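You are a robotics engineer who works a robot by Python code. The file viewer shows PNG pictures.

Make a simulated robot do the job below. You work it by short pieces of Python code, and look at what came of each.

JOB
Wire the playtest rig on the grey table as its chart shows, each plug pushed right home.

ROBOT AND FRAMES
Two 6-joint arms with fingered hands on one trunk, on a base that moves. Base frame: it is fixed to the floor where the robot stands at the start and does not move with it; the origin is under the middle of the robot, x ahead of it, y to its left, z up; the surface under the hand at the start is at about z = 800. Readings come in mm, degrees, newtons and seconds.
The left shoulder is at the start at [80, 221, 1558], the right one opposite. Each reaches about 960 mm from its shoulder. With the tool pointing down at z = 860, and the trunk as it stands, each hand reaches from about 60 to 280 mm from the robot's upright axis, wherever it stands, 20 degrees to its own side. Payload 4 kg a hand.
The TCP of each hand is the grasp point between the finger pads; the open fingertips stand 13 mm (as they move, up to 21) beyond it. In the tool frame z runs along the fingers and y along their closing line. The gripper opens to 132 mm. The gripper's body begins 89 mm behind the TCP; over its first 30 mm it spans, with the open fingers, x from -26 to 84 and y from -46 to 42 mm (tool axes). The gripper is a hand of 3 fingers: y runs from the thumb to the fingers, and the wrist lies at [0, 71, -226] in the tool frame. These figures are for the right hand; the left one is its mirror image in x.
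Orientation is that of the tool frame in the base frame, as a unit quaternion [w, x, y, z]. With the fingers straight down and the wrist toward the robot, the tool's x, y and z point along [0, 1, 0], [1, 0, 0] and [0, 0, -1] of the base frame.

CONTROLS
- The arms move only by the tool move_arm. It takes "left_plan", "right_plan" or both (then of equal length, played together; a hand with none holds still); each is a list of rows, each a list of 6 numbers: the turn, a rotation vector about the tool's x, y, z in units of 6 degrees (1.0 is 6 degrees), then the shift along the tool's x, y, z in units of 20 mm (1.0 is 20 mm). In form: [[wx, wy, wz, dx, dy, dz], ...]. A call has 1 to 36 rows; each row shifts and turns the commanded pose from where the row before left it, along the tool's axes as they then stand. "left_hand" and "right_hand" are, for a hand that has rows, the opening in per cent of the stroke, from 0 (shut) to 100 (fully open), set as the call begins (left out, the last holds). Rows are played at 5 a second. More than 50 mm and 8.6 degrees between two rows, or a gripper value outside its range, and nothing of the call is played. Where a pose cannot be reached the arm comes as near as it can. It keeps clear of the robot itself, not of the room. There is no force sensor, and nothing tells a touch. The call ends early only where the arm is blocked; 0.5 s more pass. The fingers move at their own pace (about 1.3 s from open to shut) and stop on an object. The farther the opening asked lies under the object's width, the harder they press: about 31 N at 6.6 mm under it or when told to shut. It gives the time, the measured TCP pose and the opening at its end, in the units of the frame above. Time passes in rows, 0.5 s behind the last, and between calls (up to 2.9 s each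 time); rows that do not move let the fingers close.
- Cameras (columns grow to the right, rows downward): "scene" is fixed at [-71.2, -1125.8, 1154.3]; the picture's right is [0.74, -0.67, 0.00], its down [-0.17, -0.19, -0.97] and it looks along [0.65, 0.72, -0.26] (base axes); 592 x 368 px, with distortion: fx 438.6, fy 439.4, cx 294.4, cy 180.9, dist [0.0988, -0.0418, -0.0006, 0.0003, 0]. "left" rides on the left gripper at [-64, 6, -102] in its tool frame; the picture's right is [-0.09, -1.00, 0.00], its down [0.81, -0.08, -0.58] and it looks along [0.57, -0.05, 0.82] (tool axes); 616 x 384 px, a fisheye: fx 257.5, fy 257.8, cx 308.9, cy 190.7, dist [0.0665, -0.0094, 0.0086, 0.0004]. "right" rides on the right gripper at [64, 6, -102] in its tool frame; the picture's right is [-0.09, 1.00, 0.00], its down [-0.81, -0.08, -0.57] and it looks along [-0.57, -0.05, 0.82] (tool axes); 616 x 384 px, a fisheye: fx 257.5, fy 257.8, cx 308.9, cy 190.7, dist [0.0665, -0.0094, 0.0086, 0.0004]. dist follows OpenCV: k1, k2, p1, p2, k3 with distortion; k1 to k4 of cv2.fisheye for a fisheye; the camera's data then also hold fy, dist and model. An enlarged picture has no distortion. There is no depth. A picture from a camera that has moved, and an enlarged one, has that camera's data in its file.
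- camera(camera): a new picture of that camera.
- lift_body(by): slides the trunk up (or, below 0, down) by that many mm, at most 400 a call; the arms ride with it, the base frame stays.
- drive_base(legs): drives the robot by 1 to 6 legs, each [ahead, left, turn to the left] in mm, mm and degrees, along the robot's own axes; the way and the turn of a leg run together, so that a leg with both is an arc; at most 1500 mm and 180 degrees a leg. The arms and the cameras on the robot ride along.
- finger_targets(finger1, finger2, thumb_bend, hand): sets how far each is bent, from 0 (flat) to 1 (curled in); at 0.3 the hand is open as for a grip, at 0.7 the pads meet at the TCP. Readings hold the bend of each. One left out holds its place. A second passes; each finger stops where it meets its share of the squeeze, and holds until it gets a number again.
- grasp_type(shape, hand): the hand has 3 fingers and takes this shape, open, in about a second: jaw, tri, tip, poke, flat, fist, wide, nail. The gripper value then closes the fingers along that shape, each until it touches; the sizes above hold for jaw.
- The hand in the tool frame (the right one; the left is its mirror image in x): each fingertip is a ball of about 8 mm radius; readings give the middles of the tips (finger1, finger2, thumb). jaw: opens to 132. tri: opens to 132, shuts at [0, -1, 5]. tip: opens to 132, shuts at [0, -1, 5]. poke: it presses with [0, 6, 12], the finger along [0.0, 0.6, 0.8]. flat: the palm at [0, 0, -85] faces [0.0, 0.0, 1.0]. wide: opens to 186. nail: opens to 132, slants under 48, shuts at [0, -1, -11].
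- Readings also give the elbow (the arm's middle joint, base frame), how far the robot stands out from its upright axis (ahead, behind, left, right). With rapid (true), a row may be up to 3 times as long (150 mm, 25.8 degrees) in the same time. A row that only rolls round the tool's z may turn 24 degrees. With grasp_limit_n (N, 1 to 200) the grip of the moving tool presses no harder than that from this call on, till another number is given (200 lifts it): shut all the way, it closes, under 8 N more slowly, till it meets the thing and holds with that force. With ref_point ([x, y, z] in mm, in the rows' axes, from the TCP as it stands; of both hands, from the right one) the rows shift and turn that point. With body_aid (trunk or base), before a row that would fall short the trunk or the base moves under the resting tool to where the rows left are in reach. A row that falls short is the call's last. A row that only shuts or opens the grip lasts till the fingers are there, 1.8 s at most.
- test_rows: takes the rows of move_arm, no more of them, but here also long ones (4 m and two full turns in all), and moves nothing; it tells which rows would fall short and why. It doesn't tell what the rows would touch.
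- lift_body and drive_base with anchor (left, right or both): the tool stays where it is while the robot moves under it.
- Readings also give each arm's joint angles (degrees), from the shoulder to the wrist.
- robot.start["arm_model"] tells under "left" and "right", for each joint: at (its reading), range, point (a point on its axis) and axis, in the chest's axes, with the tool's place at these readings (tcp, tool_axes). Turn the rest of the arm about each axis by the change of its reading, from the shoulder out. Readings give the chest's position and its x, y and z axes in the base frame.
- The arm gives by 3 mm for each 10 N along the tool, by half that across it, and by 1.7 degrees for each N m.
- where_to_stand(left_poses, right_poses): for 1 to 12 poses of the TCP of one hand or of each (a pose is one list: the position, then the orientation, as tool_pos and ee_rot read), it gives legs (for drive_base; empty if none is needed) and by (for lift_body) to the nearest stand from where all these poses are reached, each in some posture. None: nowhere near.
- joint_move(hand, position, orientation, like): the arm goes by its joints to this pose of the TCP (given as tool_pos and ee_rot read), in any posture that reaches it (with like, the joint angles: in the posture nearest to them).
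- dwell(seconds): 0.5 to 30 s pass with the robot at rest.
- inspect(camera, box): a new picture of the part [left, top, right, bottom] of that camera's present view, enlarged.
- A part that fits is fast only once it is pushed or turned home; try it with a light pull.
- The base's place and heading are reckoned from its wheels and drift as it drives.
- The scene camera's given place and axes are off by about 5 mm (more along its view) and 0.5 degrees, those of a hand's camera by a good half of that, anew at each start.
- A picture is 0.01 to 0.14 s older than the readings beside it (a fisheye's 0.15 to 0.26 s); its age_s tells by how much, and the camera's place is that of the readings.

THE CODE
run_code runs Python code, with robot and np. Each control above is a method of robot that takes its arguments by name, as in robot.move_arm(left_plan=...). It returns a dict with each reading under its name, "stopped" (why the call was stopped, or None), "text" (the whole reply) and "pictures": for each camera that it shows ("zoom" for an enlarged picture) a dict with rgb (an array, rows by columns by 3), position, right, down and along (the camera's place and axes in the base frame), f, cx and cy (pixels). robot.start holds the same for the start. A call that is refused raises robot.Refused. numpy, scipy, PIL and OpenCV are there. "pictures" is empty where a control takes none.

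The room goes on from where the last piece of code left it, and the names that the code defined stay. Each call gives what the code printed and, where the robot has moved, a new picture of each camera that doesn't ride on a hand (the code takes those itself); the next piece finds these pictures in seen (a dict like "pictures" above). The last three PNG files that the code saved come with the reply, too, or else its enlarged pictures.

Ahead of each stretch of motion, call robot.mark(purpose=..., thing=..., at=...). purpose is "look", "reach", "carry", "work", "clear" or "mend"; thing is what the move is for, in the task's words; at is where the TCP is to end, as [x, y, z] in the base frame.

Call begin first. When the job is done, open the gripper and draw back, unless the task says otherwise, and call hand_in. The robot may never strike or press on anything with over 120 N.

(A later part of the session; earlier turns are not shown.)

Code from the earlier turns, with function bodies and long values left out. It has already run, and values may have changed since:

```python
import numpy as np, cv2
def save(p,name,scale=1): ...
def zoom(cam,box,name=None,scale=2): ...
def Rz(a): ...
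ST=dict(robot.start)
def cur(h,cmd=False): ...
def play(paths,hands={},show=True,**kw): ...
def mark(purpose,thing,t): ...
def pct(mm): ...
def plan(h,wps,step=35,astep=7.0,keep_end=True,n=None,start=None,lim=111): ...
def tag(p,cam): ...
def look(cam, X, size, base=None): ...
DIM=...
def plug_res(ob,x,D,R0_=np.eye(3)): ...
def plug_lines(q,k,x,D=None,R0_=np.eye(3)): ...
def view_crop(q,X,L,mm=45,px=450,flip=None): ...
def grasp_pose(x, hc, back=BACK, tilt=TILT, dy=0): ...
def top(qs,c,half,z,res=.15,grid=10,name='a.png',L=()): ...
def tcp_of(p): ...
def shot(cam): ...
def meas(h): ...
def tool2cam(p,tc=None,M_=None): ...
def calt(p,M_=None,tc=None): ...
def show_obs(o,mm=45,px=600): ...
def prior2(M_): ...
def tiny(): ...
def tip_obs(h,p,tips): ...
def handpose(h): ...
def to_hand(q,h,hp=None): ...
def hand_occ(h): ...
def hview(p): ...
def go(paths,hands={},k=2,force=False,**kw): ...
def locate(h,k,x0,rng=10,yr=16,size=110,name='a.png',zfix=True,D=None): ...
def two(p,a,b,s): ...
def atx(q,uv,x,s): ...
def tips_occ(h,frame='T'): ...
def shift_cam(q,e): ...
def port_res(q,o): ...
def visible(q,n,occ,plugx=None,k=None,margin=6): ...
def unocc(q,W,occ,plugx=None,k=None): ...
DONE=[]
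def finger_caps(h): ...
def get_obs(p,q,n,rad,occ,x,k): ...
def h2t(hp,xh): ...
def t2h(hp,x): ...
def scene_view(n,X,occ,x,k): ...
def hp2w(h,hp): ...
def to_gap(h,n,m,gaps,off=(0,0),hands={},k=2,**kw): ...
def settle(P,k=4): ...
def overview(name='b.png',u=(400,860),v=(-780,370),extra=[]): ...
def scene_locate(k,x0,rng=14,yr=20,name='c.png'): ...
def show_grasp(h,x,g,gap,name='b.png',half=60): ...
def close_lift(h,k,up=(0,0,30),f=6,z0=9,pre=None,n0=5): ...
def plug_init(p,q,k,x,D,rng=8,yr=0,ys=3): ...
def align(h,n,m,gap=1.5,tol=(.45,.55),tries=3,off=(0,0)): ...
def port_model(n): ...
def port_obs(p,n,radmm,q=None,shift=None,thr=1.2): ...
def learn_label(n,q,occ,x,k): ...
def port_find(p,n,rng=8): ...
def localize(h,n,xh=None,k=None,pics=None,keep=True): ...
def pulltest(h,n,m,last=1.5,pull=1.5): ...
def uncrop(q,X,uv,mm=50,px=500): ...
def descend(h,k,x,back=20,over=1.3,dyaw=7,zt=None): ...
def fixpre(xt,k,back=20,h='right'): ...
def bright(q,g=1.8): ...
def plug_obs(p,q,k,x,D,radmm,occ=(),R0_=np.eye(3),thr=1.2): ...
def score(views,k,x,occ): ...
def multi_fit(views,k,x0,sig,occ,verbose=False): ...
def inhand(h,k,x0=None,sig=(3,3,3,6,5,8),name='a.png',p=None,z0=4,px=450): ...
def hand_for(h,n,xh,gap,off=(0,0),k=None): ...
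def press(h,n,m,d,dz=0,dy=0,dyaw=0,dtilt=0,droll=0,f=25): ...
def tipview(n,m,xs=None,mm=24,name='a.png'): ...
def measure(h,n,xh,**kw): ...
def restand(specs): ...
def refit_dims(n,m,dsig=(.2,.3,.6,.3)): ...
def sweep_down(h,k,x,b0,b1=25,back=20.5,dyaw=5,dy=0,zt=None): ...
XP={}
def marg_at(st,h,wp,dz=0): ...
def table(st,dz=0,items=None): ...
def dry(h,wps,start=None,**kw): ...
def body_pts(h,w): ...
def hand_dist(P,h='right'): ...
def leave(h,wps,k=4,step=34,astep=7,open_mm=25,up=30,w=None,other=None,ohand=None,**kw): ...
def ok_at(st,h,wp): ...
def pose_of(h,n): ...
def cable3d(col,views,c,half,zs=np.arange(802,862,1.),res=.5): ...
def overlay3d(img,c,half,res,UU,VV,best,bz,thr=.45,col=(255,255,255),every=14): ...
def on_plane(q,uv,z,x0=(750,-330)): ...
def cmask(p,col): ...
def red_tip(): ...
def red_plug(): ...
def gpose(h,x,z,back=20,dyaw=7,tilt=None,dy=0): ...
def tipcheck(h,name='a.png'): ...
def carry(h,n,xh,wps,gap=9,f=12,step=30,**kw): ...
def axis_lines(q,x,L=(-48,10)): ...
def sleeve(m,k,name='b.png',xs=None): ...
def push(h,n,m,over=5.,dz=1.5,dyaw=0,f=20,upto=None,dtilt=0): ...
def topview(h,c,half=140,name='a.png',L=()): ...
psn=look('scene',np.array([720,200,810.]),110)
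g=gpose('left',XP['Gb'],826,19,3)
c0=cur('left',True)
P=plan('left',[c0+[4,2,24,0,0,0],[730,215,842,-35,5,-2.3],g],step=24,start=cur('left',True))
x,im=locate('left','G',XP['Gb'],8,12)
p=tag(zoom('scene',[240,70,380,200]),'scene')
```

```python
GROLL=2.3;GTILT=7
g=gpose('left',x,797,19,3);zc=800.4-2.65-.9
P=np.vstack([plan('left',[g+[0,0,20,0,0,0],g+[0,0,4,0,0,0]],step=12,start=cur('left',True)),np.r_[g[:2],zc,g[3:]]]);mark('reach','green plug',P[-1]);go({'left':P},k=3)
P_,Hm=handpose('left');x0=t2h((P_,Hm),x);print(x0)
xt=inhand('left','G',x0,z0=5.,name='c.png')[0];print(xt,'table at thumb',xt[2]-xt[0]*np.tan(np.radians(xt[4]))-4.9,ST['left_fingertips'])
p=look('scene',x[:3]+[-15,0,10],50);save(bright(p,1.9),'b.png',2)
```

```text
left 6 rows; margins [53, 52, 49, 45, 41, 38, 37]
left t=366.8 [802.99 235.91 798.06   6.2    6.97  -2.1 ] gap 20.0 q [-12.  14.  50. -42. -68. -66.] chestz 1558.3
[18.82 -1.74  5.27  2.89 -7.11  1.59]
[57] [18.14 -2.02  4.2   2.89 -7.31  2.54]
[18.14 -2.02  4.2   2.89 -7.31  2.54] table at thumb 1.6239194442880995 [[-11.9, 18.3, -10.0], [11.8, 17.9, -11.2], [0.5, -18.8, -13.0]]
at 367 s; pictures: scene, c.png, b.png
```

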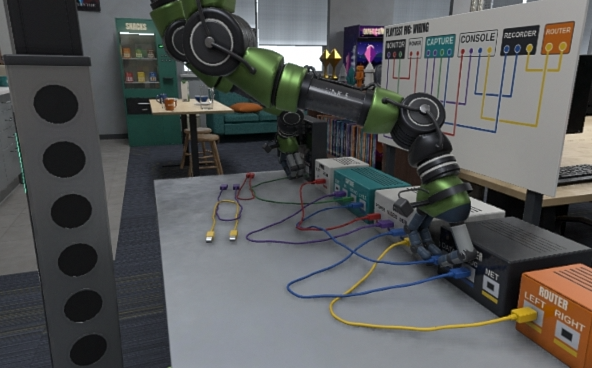

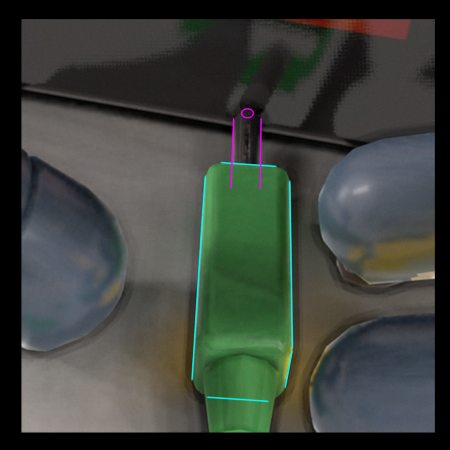

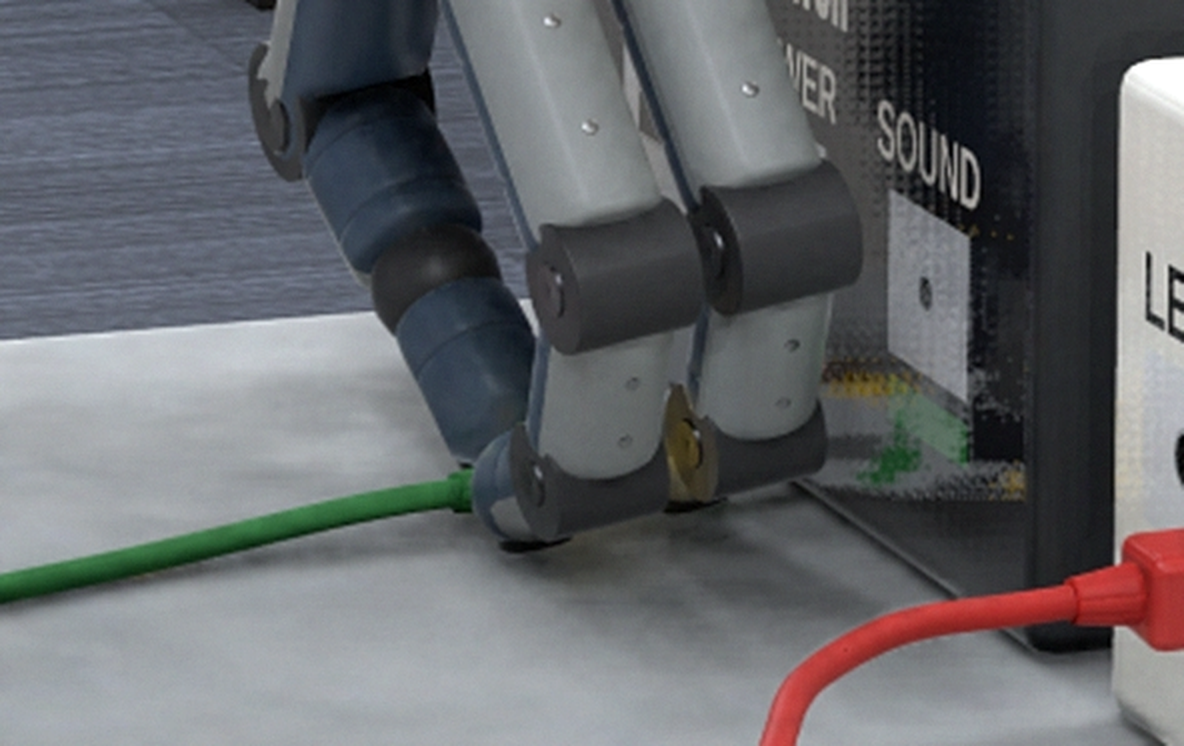

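```python
GTILT=0
s0=cur('left',True);s1=s0.copy();s1[:3]+=Rz(s0[3])@np.array([-1.,-2.9,-.7])
play({'left':np.array([s0,s1+[0,0,.9,0,0,0],s1])},show=False)
b=s1+[-22,-6,32,0,0,0];P=np.vstack([[s1]*6,s1+[-2.5,0,3,0,0,0],np.linspace(s1+[-7,-1,11,0,0,0],b,3)])
mark('carry','green plug',b);go({'left':P},{'left':0},k=2,grasp_limit_n=6);print(ST['left_fingertips'])
xh=inhand('left','G',np.array([19.2,1.,4.8,3.5,-7,2.5]),z0=5.)[0];print(xh)
p=look('scene',cur('left')[:3]+[0,0,8],50);save(bright(p,1.9),'b.png',2)
```

```text
left t=370.4 [779.9  226.14 827.32   6.17   6.95  -2.35] gap 7.5 q [-13.   7.  66. -40. -75. -71.] chestz 1558.3
[[-11.6, 10.9, -10.6], [12.2, 11.5, -10.8], [0.3, -12.0, -13.3]]
[27, 27, 27, 27, 26, 26, 19] [17.91  1.19  5.21  2.82 -6.2   4.28]
[17.91  1.19  5.21  2.82 -6.2   4.28]
at 370 s; pictures: scene, a.png, b.png
```

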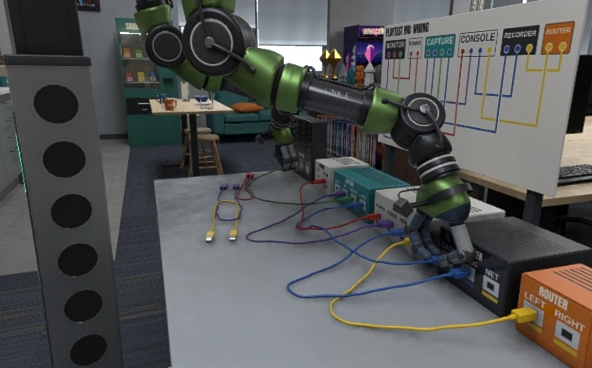

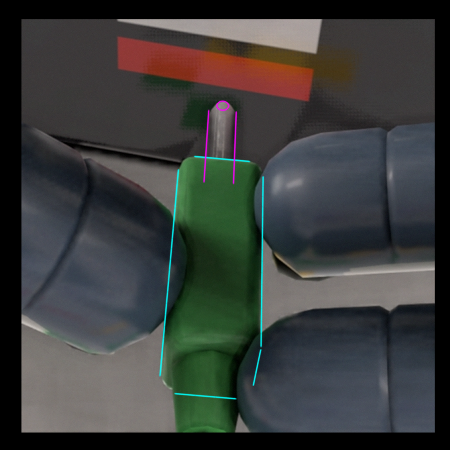

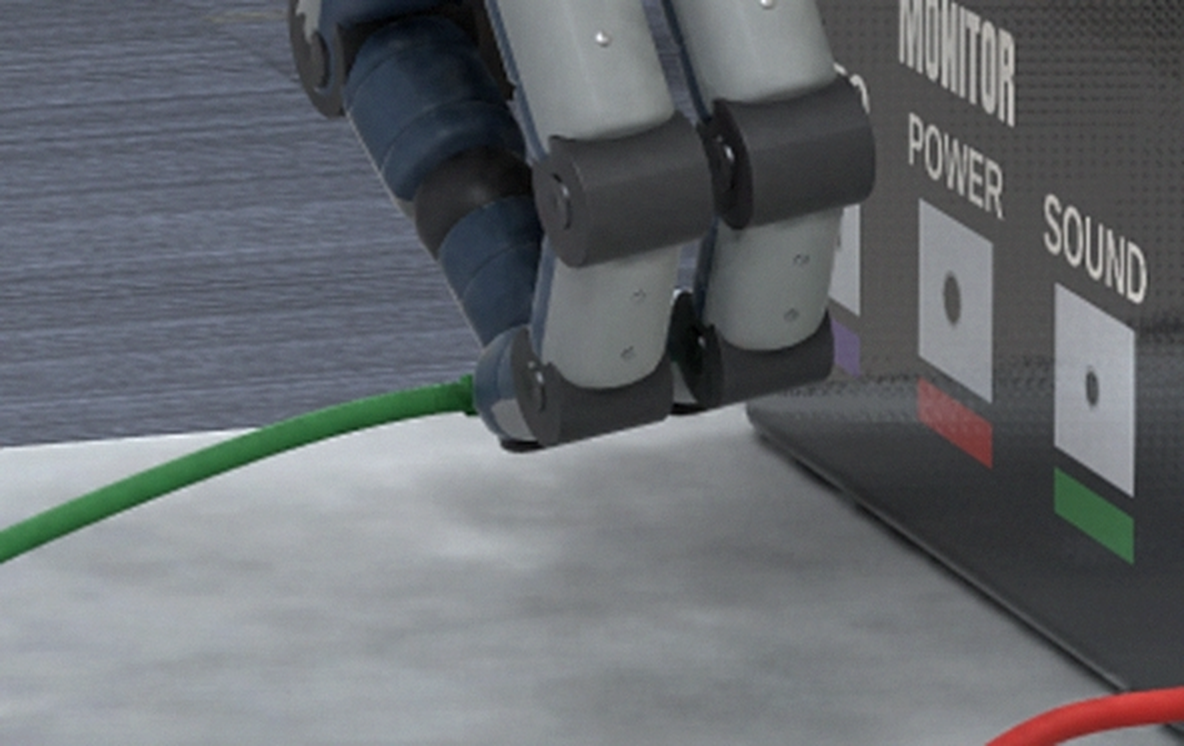

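```python
xh=np.array([18.3,1.2,4.7,2.9,-6.6,3.8]);ANG=np.array([-1.2,1.,-2.]);KEEP=True
pre=hand_for('left','Mon3',xh,8);print(pre)
P=plan('left',[[779,200,832,0,7.5,-4],pre],step=14,astep=5);mark('carry','green plug',pre)
go({'left':P},{'left':0},grasp_limit_n=7,k=4)
m=measure('left','Mon3',xh);sleeve(m,'G')
```

```text
[793.5  181.03 832.87  -4.01   7.89  -5.41]
left 6 rows; margins [40, 41, 41, 42, 43, 44, 44]
left t=372.4 [794.44 181.24 832.43  -3.55   7.84  -5.49] gap 7.5 q [-16.   7.  68. -37. -71. -76.] chestz 1558.2
loc [-1.26  0.78  1.11 -0.09  0.34 -0.05] sd [0.06 0.03 0.07] [('Mon3', 44, 0.36), ('Mon1', 13, 0.17), ('Mon2', 16, 0.13), ('Mon3', 42, 0.13), ('Pow2', 36, 0.14)]
label points 50
G x [810.87 182.88 840.49  -0.48   1.1   -0.99] sd [0.2  0.03 0.24 0.11 0.92 0.27]  [] [] [(27, 0.28), (14, 0.3)]
tip-port (hand cam only) [-8.41  1.35  0.63] [-0.52  0.54 -1.38]  both [-8.19  1.34  0.63] [-0.48  1.1  -0.99] FRONT GAP 22.18
in hand [18.39  1.28  4.69  2.98 -6.11  5.  ] gap 7.5 hand [-3.56  7.51 -5.61]
at 372 s; pictures: scene, a.png, b.png
```

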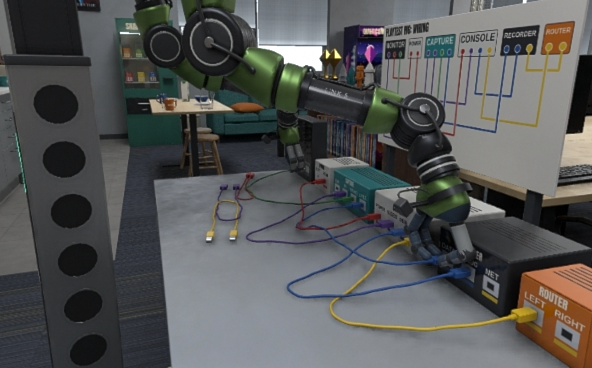

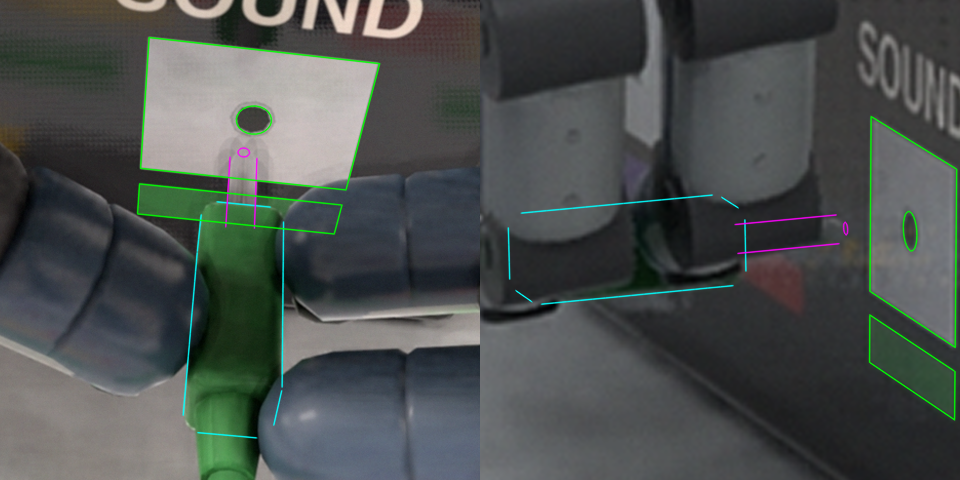

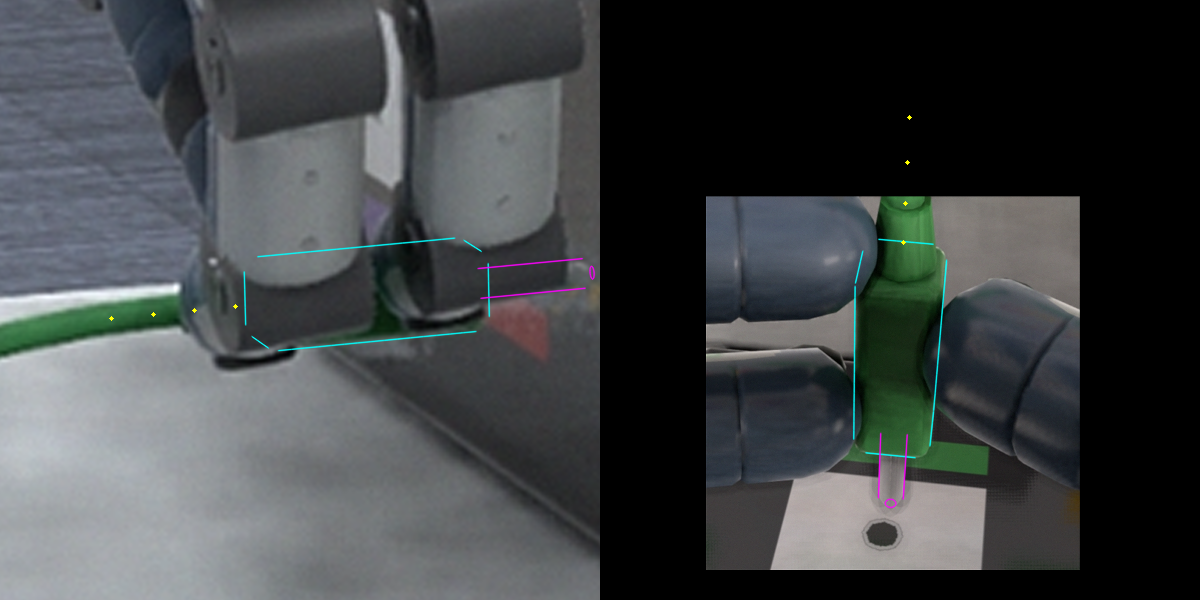

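```python
ANG=np.array([-1.2,1.2,-1.5]); m,ok=align('left','Mon3',m,gap=1.8,tol=(.5,.6),tries=2); print(ok,cur('left'));tipview('Mon3',m,name='b.png')
```

```text
left t=373.7 [800.7  179.9  831.49  -4.28   8.01  -6.1 ] gap 7.5 q [-16.   8.  67. -36. -70. -77.] chestz 1558.2
loc [-1.43  0.75  1.59 -0.09  0.24  0.05] sd [0.05 0.02 0.04] [('Mon3', 75, 0.11), ('Mon1', 30, 0.07), ('Mon2', 8, 0.11), ('Mon3', 64, 0.16), ('Pow2', 42, 0.15)]
G x [816.89 181.4  840.12  -1.08   1.35  -1.85] sd [0.15 0.03 0.18 0.1  0.66 0.28]  [] [] [(27, 0.19), (15, 0.1)]
tip-port (hand cam only) [-2.18 -0.29  0.3 ] [-1.04  1.29 -1.7 ]  both [-2.18 -0.31  0.32] [-1.08  1.35 -1.85] FRONT GAP 16.17
in hand [18.34  1.29  4.75  2.99 -6.08  4.75] gap 7.5 hand [-4.21  7.77 -6.2 ]
True [800.7  179.9  831.49  -4.28   8.01  -6.1 ]
at 374 s; pictures: scene, a.png, b.png
```

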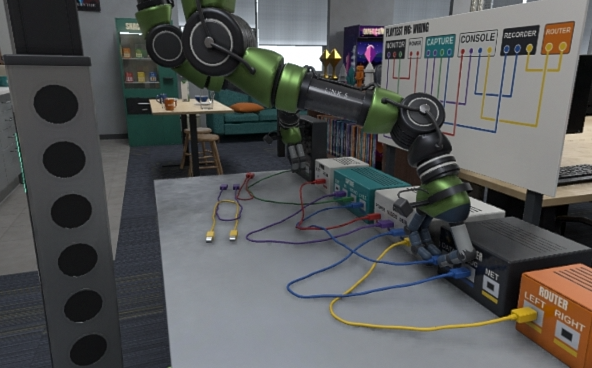

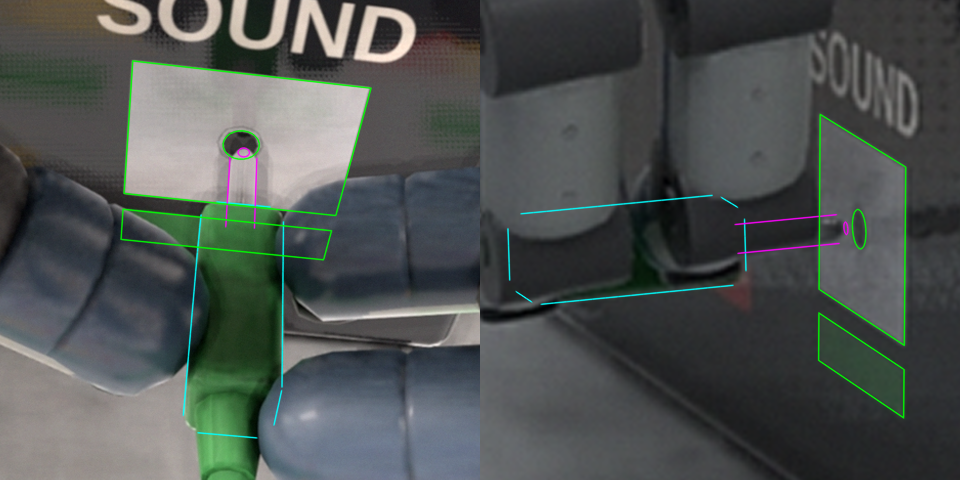

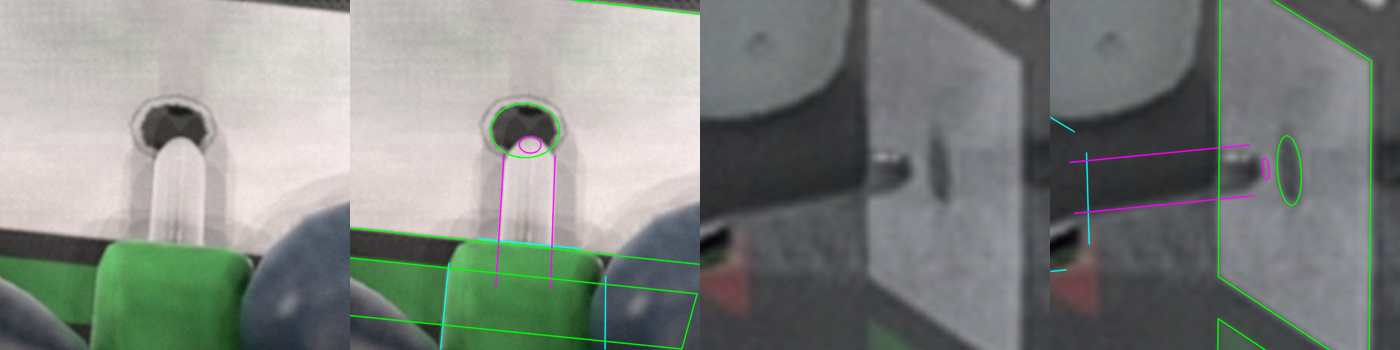

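```python
m=push('left','Mon3',m,upto=9,dz=.3,f=9)
```

```text
left t=375.2 [809.91 180.77 832.89  -4.3    8.08  -6.11] gap 6.5 q [-16.  10.  64. -36. -69. -77.] chestz 1558.3
loc [-1.21  0.57 -0.23 -0.07  0.15  0.06] sd [0.04 0.02 0.03] [('Mon3', 64, 0.09), ('Mon1', 58, 0.06), ('Mon3', 59, 0.16), ('Pow2', 42, 0.16)]
G x [825.95 181.98 839.78  -1.31   0.78   1.56] sd [0.15 0.03 0.18 0.1  0.68 0.33]  [] [] [(21, 0.14), (14, 0.13)]
tip-port (hand cam only) [ 7.   0.2 -0. ] [-1.01  1.53 -0.85]  both [ 6.88  0.19 -0.16] [-1.31  0.78  1.56] FRONT GAP 7.11
in hand [18.    1.15  4.82  2.83 -6.83  8.13] gap 6.5 hand [-4.22  7.93 -6.19]
>>> gap with the plug on the port axis 7.46 [-1.36  1.27  1.29]
deflection [-1.74  0.4  -0.43 -0.01  0.16  0.01]
at 375 s; pictures: scene, a.png
```

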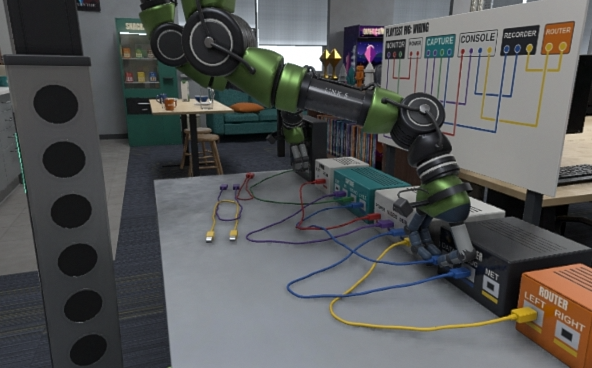

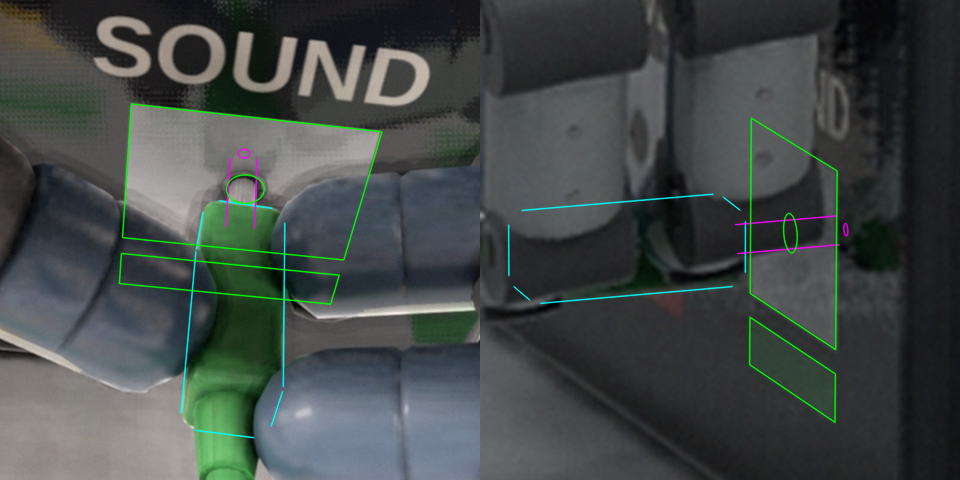

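```python
m=press('left','Mon3',m,11.,dz=0,dy=.2,dyaw=-1.5,dtilt=1.,f=14)
p=tag(zoom('scene',[240,70,380,200]),'scene');save(bright(p,1.6),'c.png',2.2)
```

```text
left t=377.3 [818.97 182.07 831.6   -5.75   8.75  -5.9 ] gap 6.4 q [-16.  11.  63. -36. -68. -77.] chestz 1558.0
loc [-2.08 -0.53  1.08 -0.11  0.17  0.08] sd [0.04 0.02 0.03] [('Mon3', 61, 0.1), ('Mon1', 61, 0.09), ('Mon2', 10, 0.1), ('Mon3', 54, 0.22), ('Pow2', 50, 0.16)]
G x [833.08 181.91 839.97  -1.62   0.24   1.91] sd [0.14 0.04 0.16 0.15 0.71 0.45]  [] [] [(17, 0.22), (17, 0.15)]
tip-port (hand cam only) [14.18  0.03  0.09] [-1.54  1.29  2.06]  both [14.02  0.02 -0.1 ] [-1.62  0.24  1.91] FRONT GAP -0.02
in hand [17.02  1.21  4.95  4.02 -7.92  8.51] gap 6.4 hand [-5.66  8.6  -6.02]
>>> gap with the plug on the port axis 0.13 [-1.55  0.59  2.15]
deflection [-4.56  0.4  -0.41  0.05 -0.17  0.18]
at 377 s; pictures: scene, a.png, c.png
```

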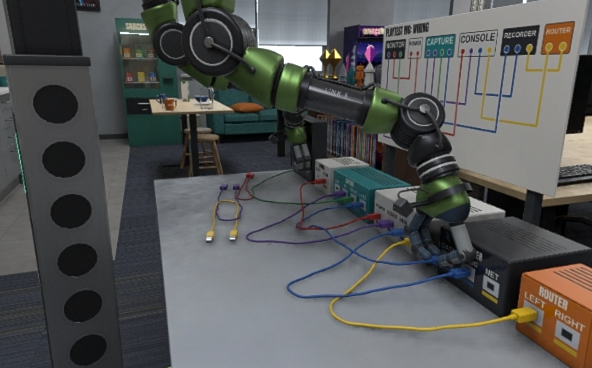

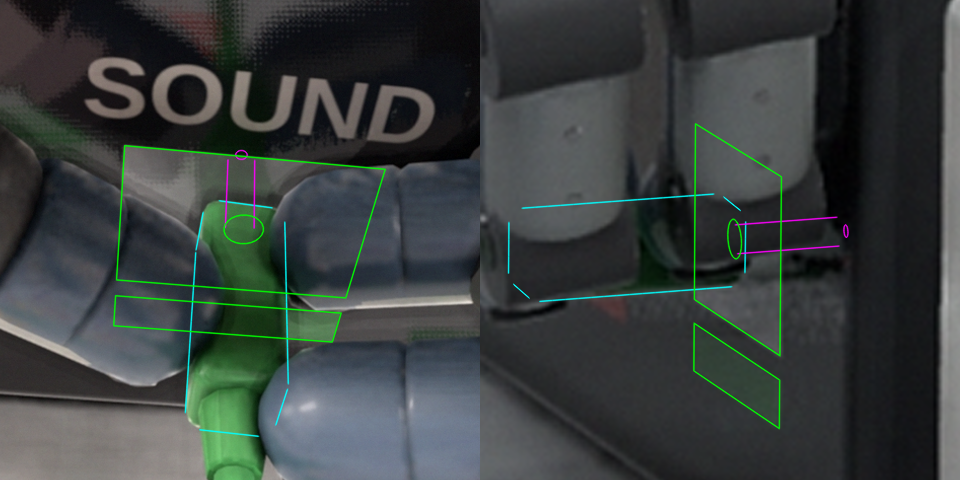

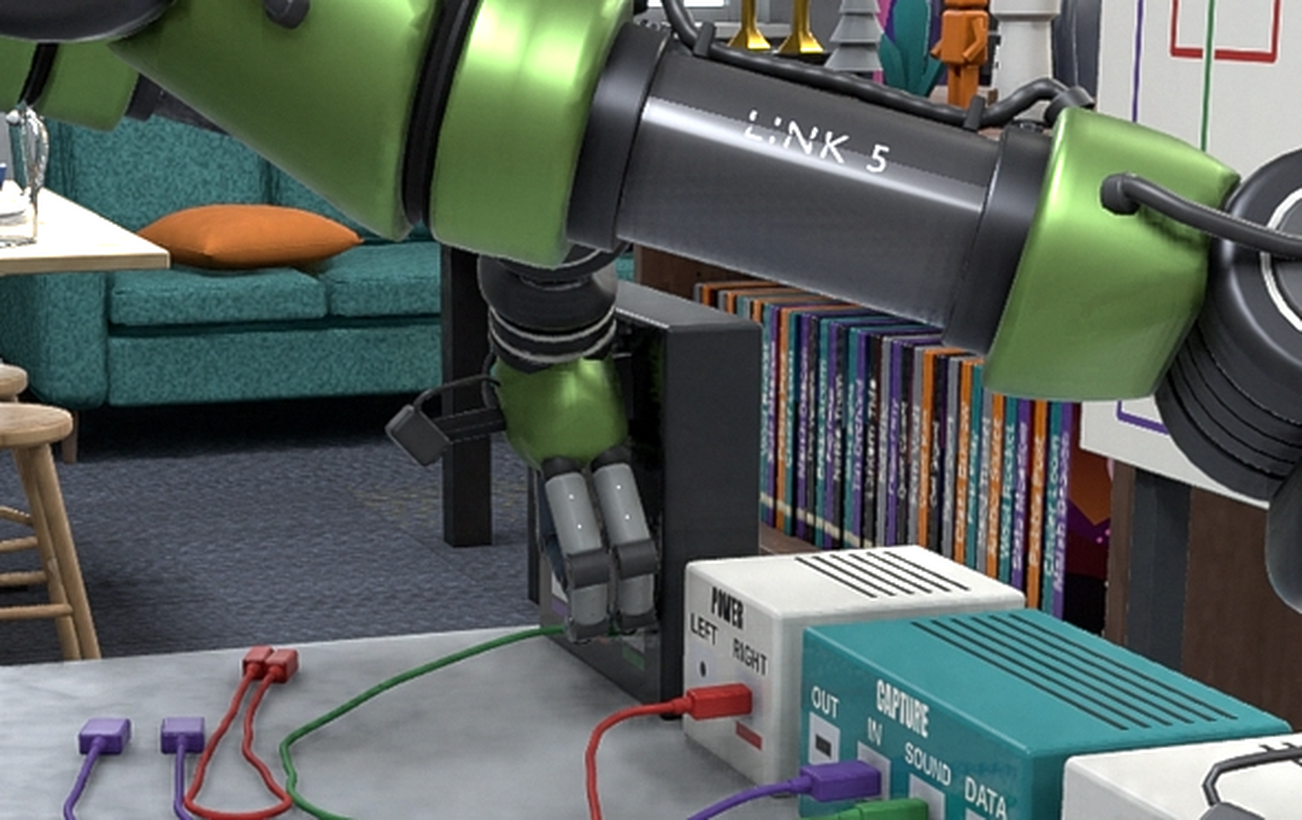

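```python
m=press('left','Mon3',m,2.2,dz=.2,f=17)
```

```text
left t=378.4 [819.34 182.   831.49  -5.71   8.68  -5.91] gap 6.5 q [-16.  11.  62. -36. -68. -77.] chestz 1559.3
loc [-2.12 -0.54  1.03 -0.11  0.21  0.08] sd [0.04 0.02 0.03] [('Mon3', 61, 0.08), ('Mon1', 66, 0.1), ('Mon2', 13, 0.09), ('Mon3', 55, 0.19), ('Pow2', 48, 0.16)]
G x [833.08 181.86 839.89  -1.5   -0.17   2.29] sd [0.14 0.05 0.17 0.17 0.85 0.49]  [] [] [(17, 0.12), (15, 0.15)]
tip-port (hand cam only) [14.11 -0.01 -0.29] [-1.49  0.08  2.37]  both [14.02 -0.   -0.28] [-1.5  -0.17  2.29] FRONT GAP -0.02
in hand [16.7   1.19  5.1   4.15 -8.19  8.93] gap 6.5 hand [-5.61  8.48 -6.04]
>>> gap with the plug on the port axis 0.16 [-1.45  0.77  2.27]
deflection [-6.44  0.31 -0.76  0.1  -0.29  0.16]
at 378 s; pictures: scene, a.png
```

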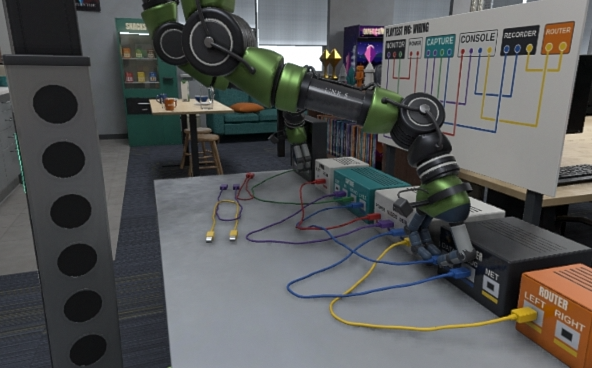

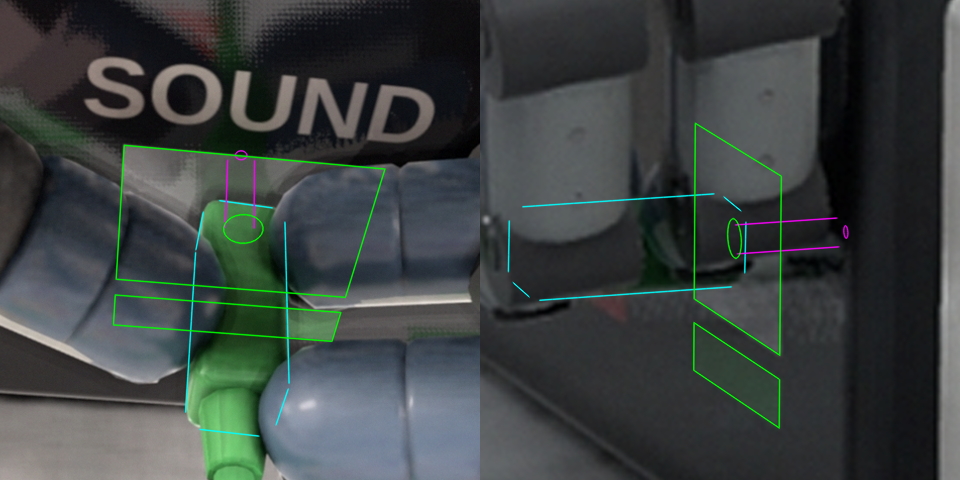

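```python
m=pulltest('left','Mon3',m,last=0,pull=2.)
ps=overview(v=(-400,400))
p=tag(zoom('scene',[195,165,305,235]),'scene');save(bright(p,1.4),'c.png',2)
```

```text
left t=379.9 [818.24 181.54 832.71  -5.69   8.91  -5.95] gap 6.4 q [-16.  10.  64. -36. -68. -77.] chestz 1558.3
loc [-2.28  0.29 -0.39 -0.07  0.13 -0.08] sd [0.04 0.02 0.03] [('Mon3', 64, 0.1), ('Mon1', 65, 0.08), ('Mon2', 12, 0.07), ('Mon3', 57, 0.17), ('Pow2', 45, 0.15)]
G x [833.21 181.94 839.65  -2.    -0.45   2.65] sd [0.18 0.04 0.21 0.14 0.91 0.52]  [] [] [(18, 0.24), (13, 0.15)]
tip-port (hand cam only) [13.84 -0.01 -0.11] [-1.99  0.23  2.53]  both [14.14 -0.04 -0.59] [-2.   -0.45  2.65] FRONT GAP -0.15
in hand [18.09  1.06  4.77  3.82 -8.82  9.26] gap 6.4 hand [-5.76  8.79 -6.04]
>>> gap with the plug on the port axis 0.27 [-1.97  1.04  2.52]
deflection [ 0.76  0.39 -0.23 -0.04  0.02  0.17]
at 380 s; pictures: scene, a.png, b.png, c.png
```

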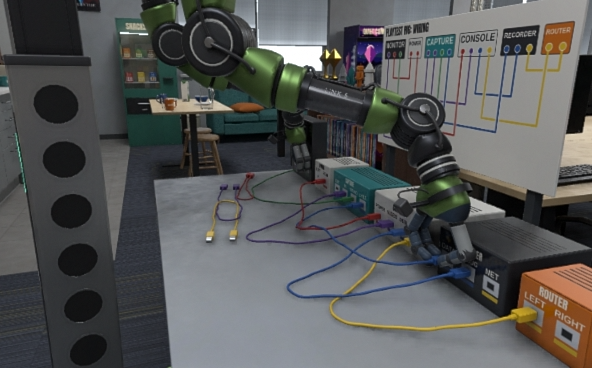

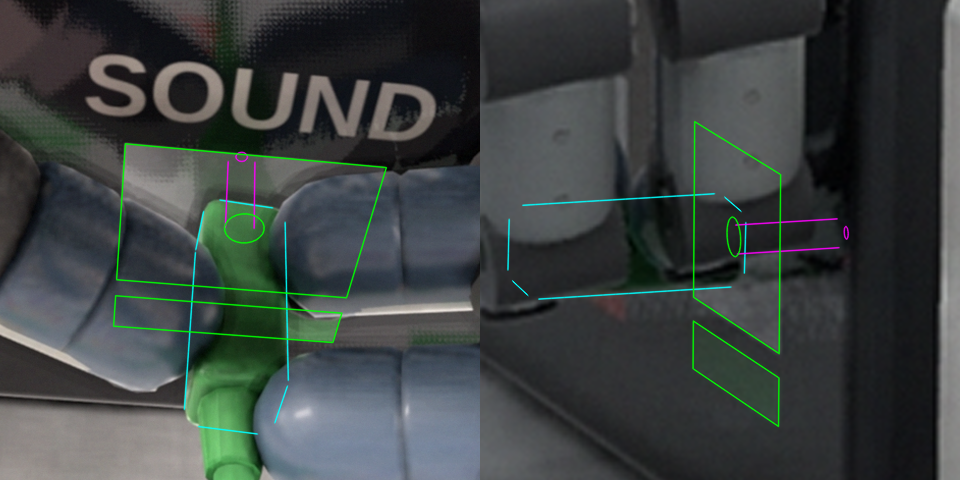

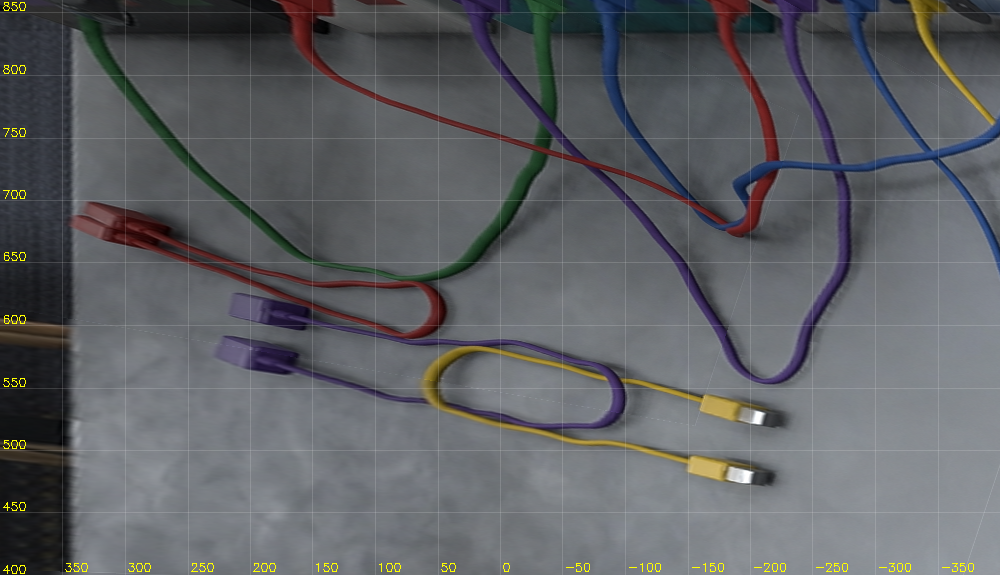

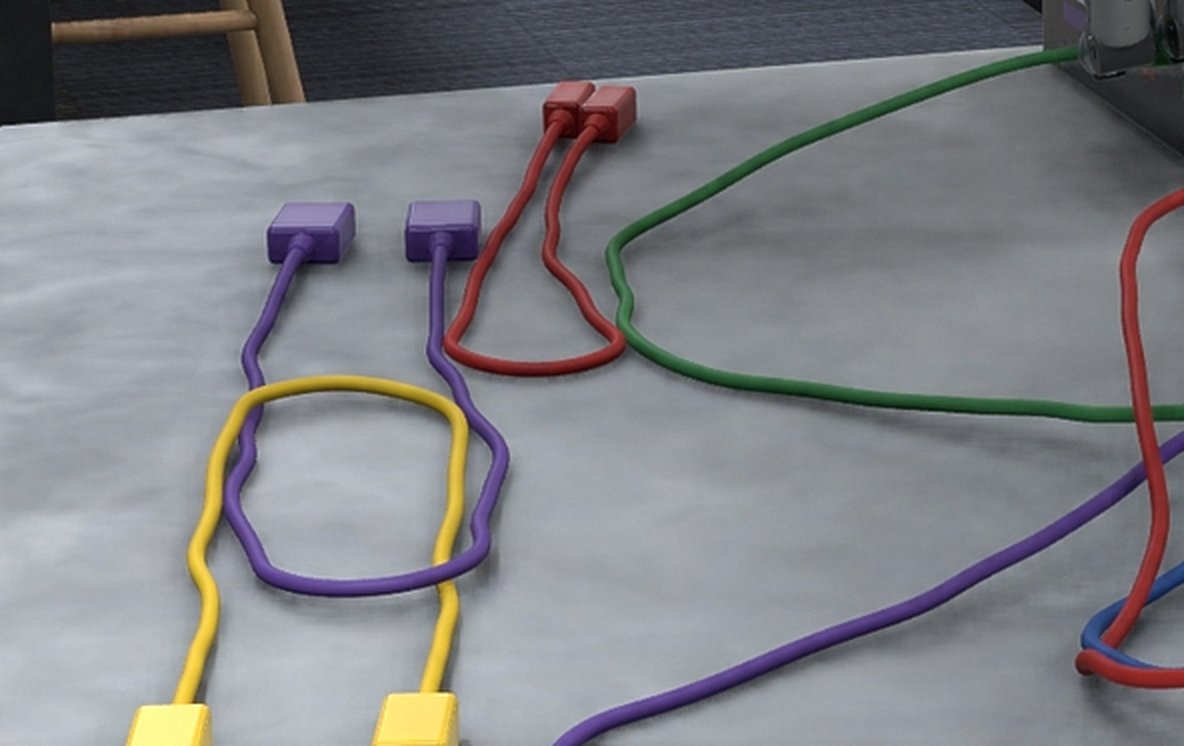

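```python
DONE.append('Mon3');ANG=np.zeros(3)
h0=np.array([622,104,828,62,3,-3.])
mark('clear','green plug in Monitor',cur('left')+[-16,0,40,0,0,0]);mark('mend','red cord',h0)
leave('left',[[720,150,875,22,8,-5],[645,112,850,54,5,-4],h0],open_mm=2,w=9.8)
topview('left',(630,190),150);print(ST['left_fingertips']);save(bright(shot('left'),1.4),'b.png',2)
```

```text
left 13 rows; margins [47, 44, 40, 34, 29, 23, 18, 14, 10, 7, 4, 4, 4, 4]
left t=385.4 [625.32 103.32 827.37  62.19   3.05  -2.98] gap 0.0 q [ -30.   -5.   80.  -10. -111.  -12.] chestz 1558.2
[[-11.9, 2.9, -10.6], [11.8, 3.5, -11.0], [0.3, -3.1, -13.1]]
at 385 s; pictures: scene, a.png, b.png
```

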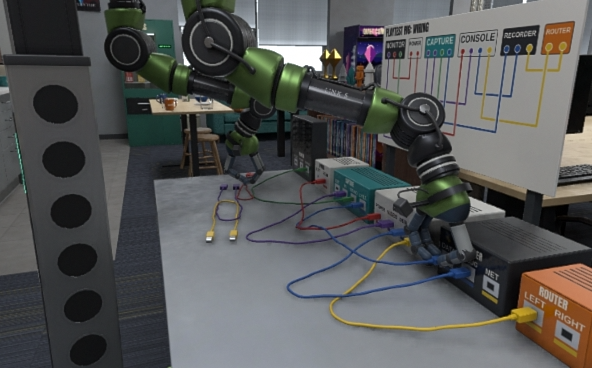

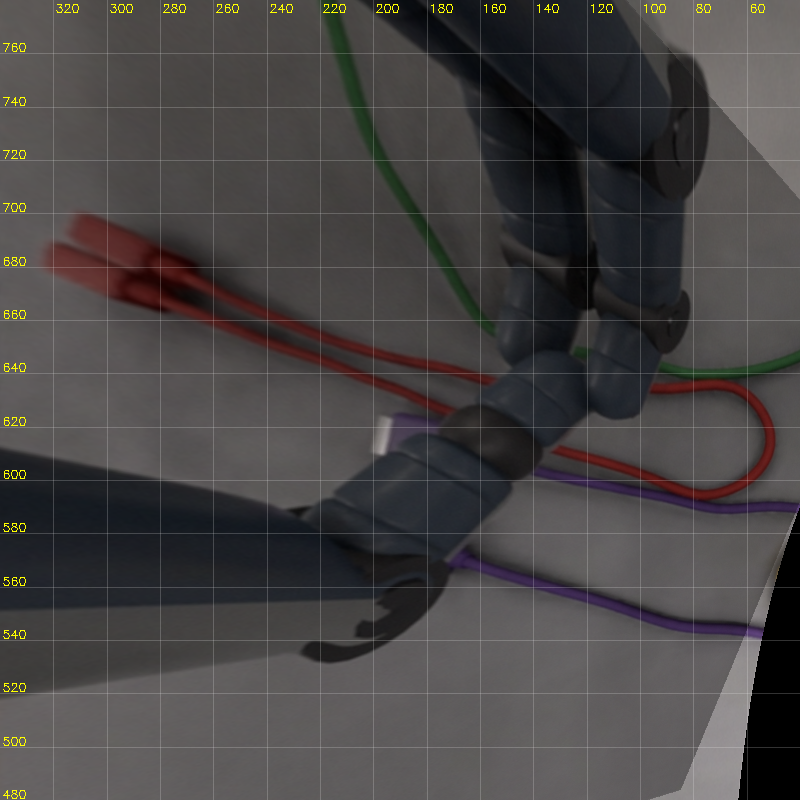

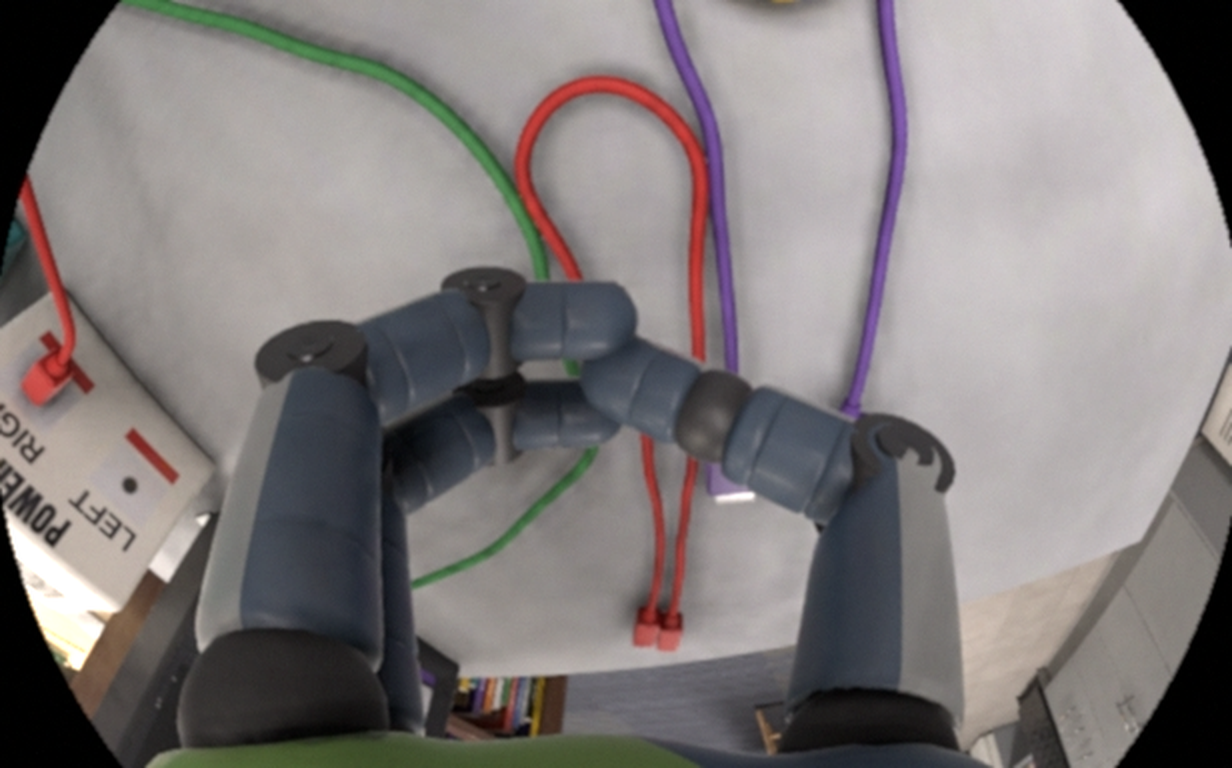

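```python
zt=797.4
P=np.vstack([plan('left',[[619,101,811,68,1,-2.5],[618.5,101,zt+.3,69,0,-2.3]],step=12,start=cur('left',True)),
             plan('left',[[640,136,zt,68,0,-2.3],[663,180,zt,66,0,-2.3],[690,220,zt,66,0,-2.3],[714,240,zt,66,0,-2.3]],step=15,start=np.array([618.5,101,zt+.3,69,0,-2.3]))[1:]])
mark('mend','red cord',P[-1]);go({'left':P},k=3)
topview('left',(680,230),120);save(bright(shot('left'),1.4),'b.png',2);p=tag(zoom('scene',[205,155,315,225]),'scene');save(bright(p,1.4),'c.png',2)
```

```text
left 4 rows; margins [4, 4, 6, 7, 8]
left 13 rows; margins [8, 8, 8, 9, 9, 10, 11, 11, 12, 13, 14, 15, 16, 16]
left t=389.6 [713.35 241.23 798.79  66.33  -0.14  -2.1 ] gap 0.0 q [ -5.  13.  53. -19. -99. -30.] chestz 1557.3
at 391 s; pictures: scene, a.png, b.png, c.png
```

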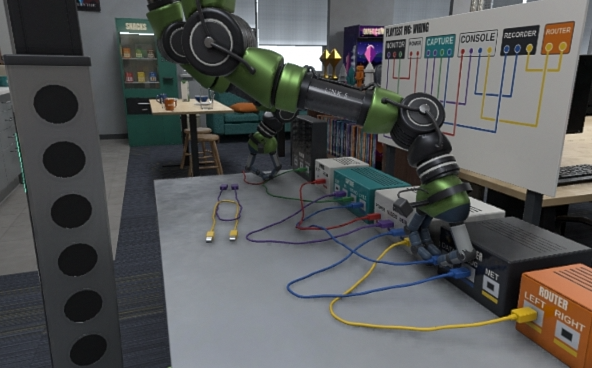

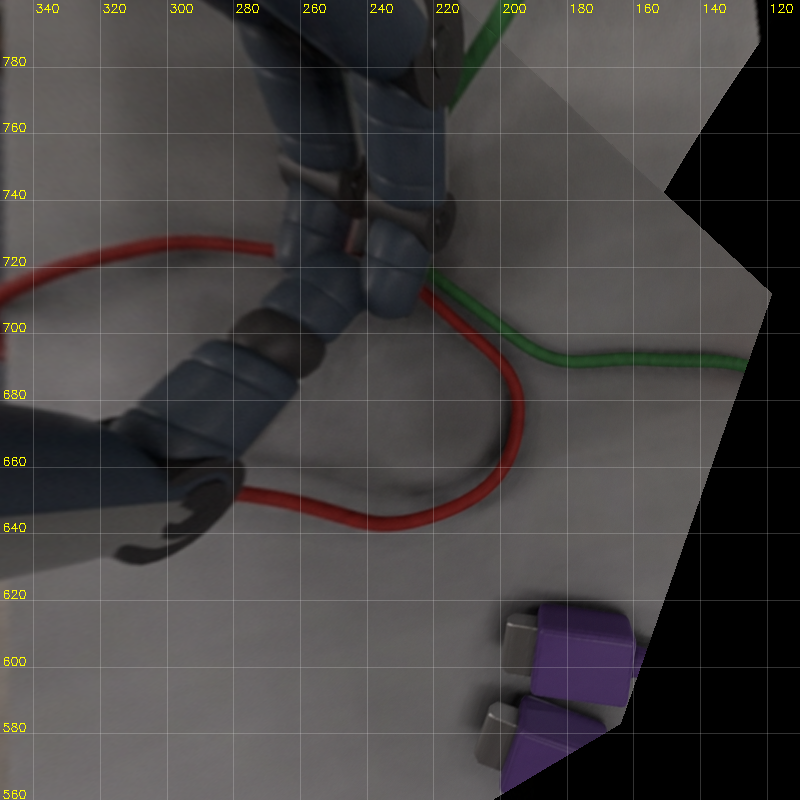

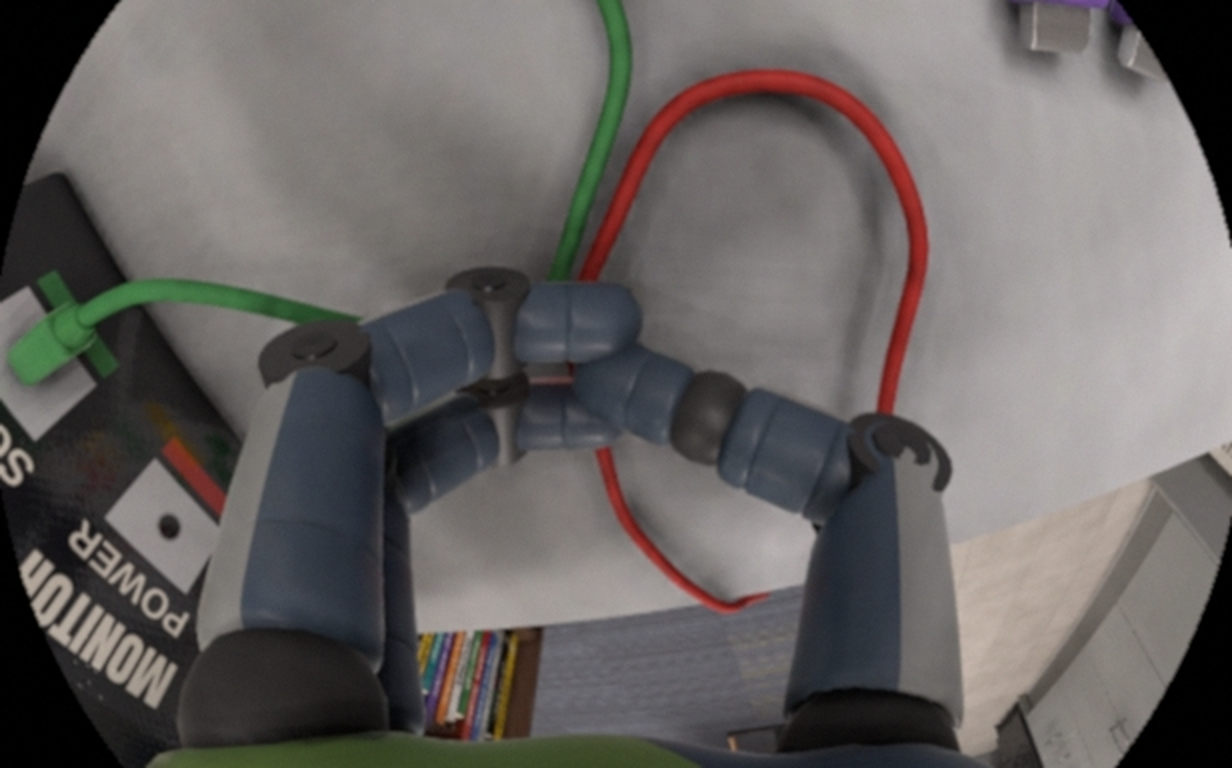

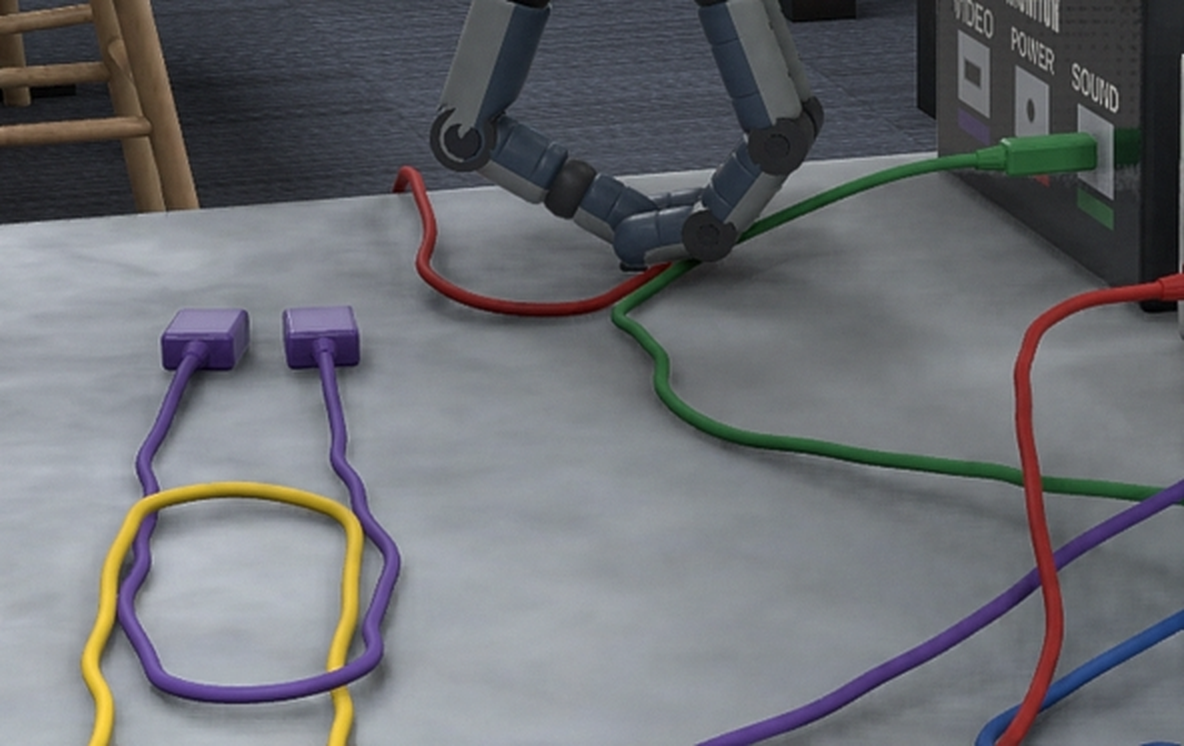

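```python
import inspect as _I
print(cur('left'), cur('right'))
```

```text
[713.35 241.23 798.79  66.33  -0.14  -2.1 ] [ 814.36 -494.65  832.84    8.83    3.44    3.5 ]
at 393 s; pictures: none, as the robot has not moved
```

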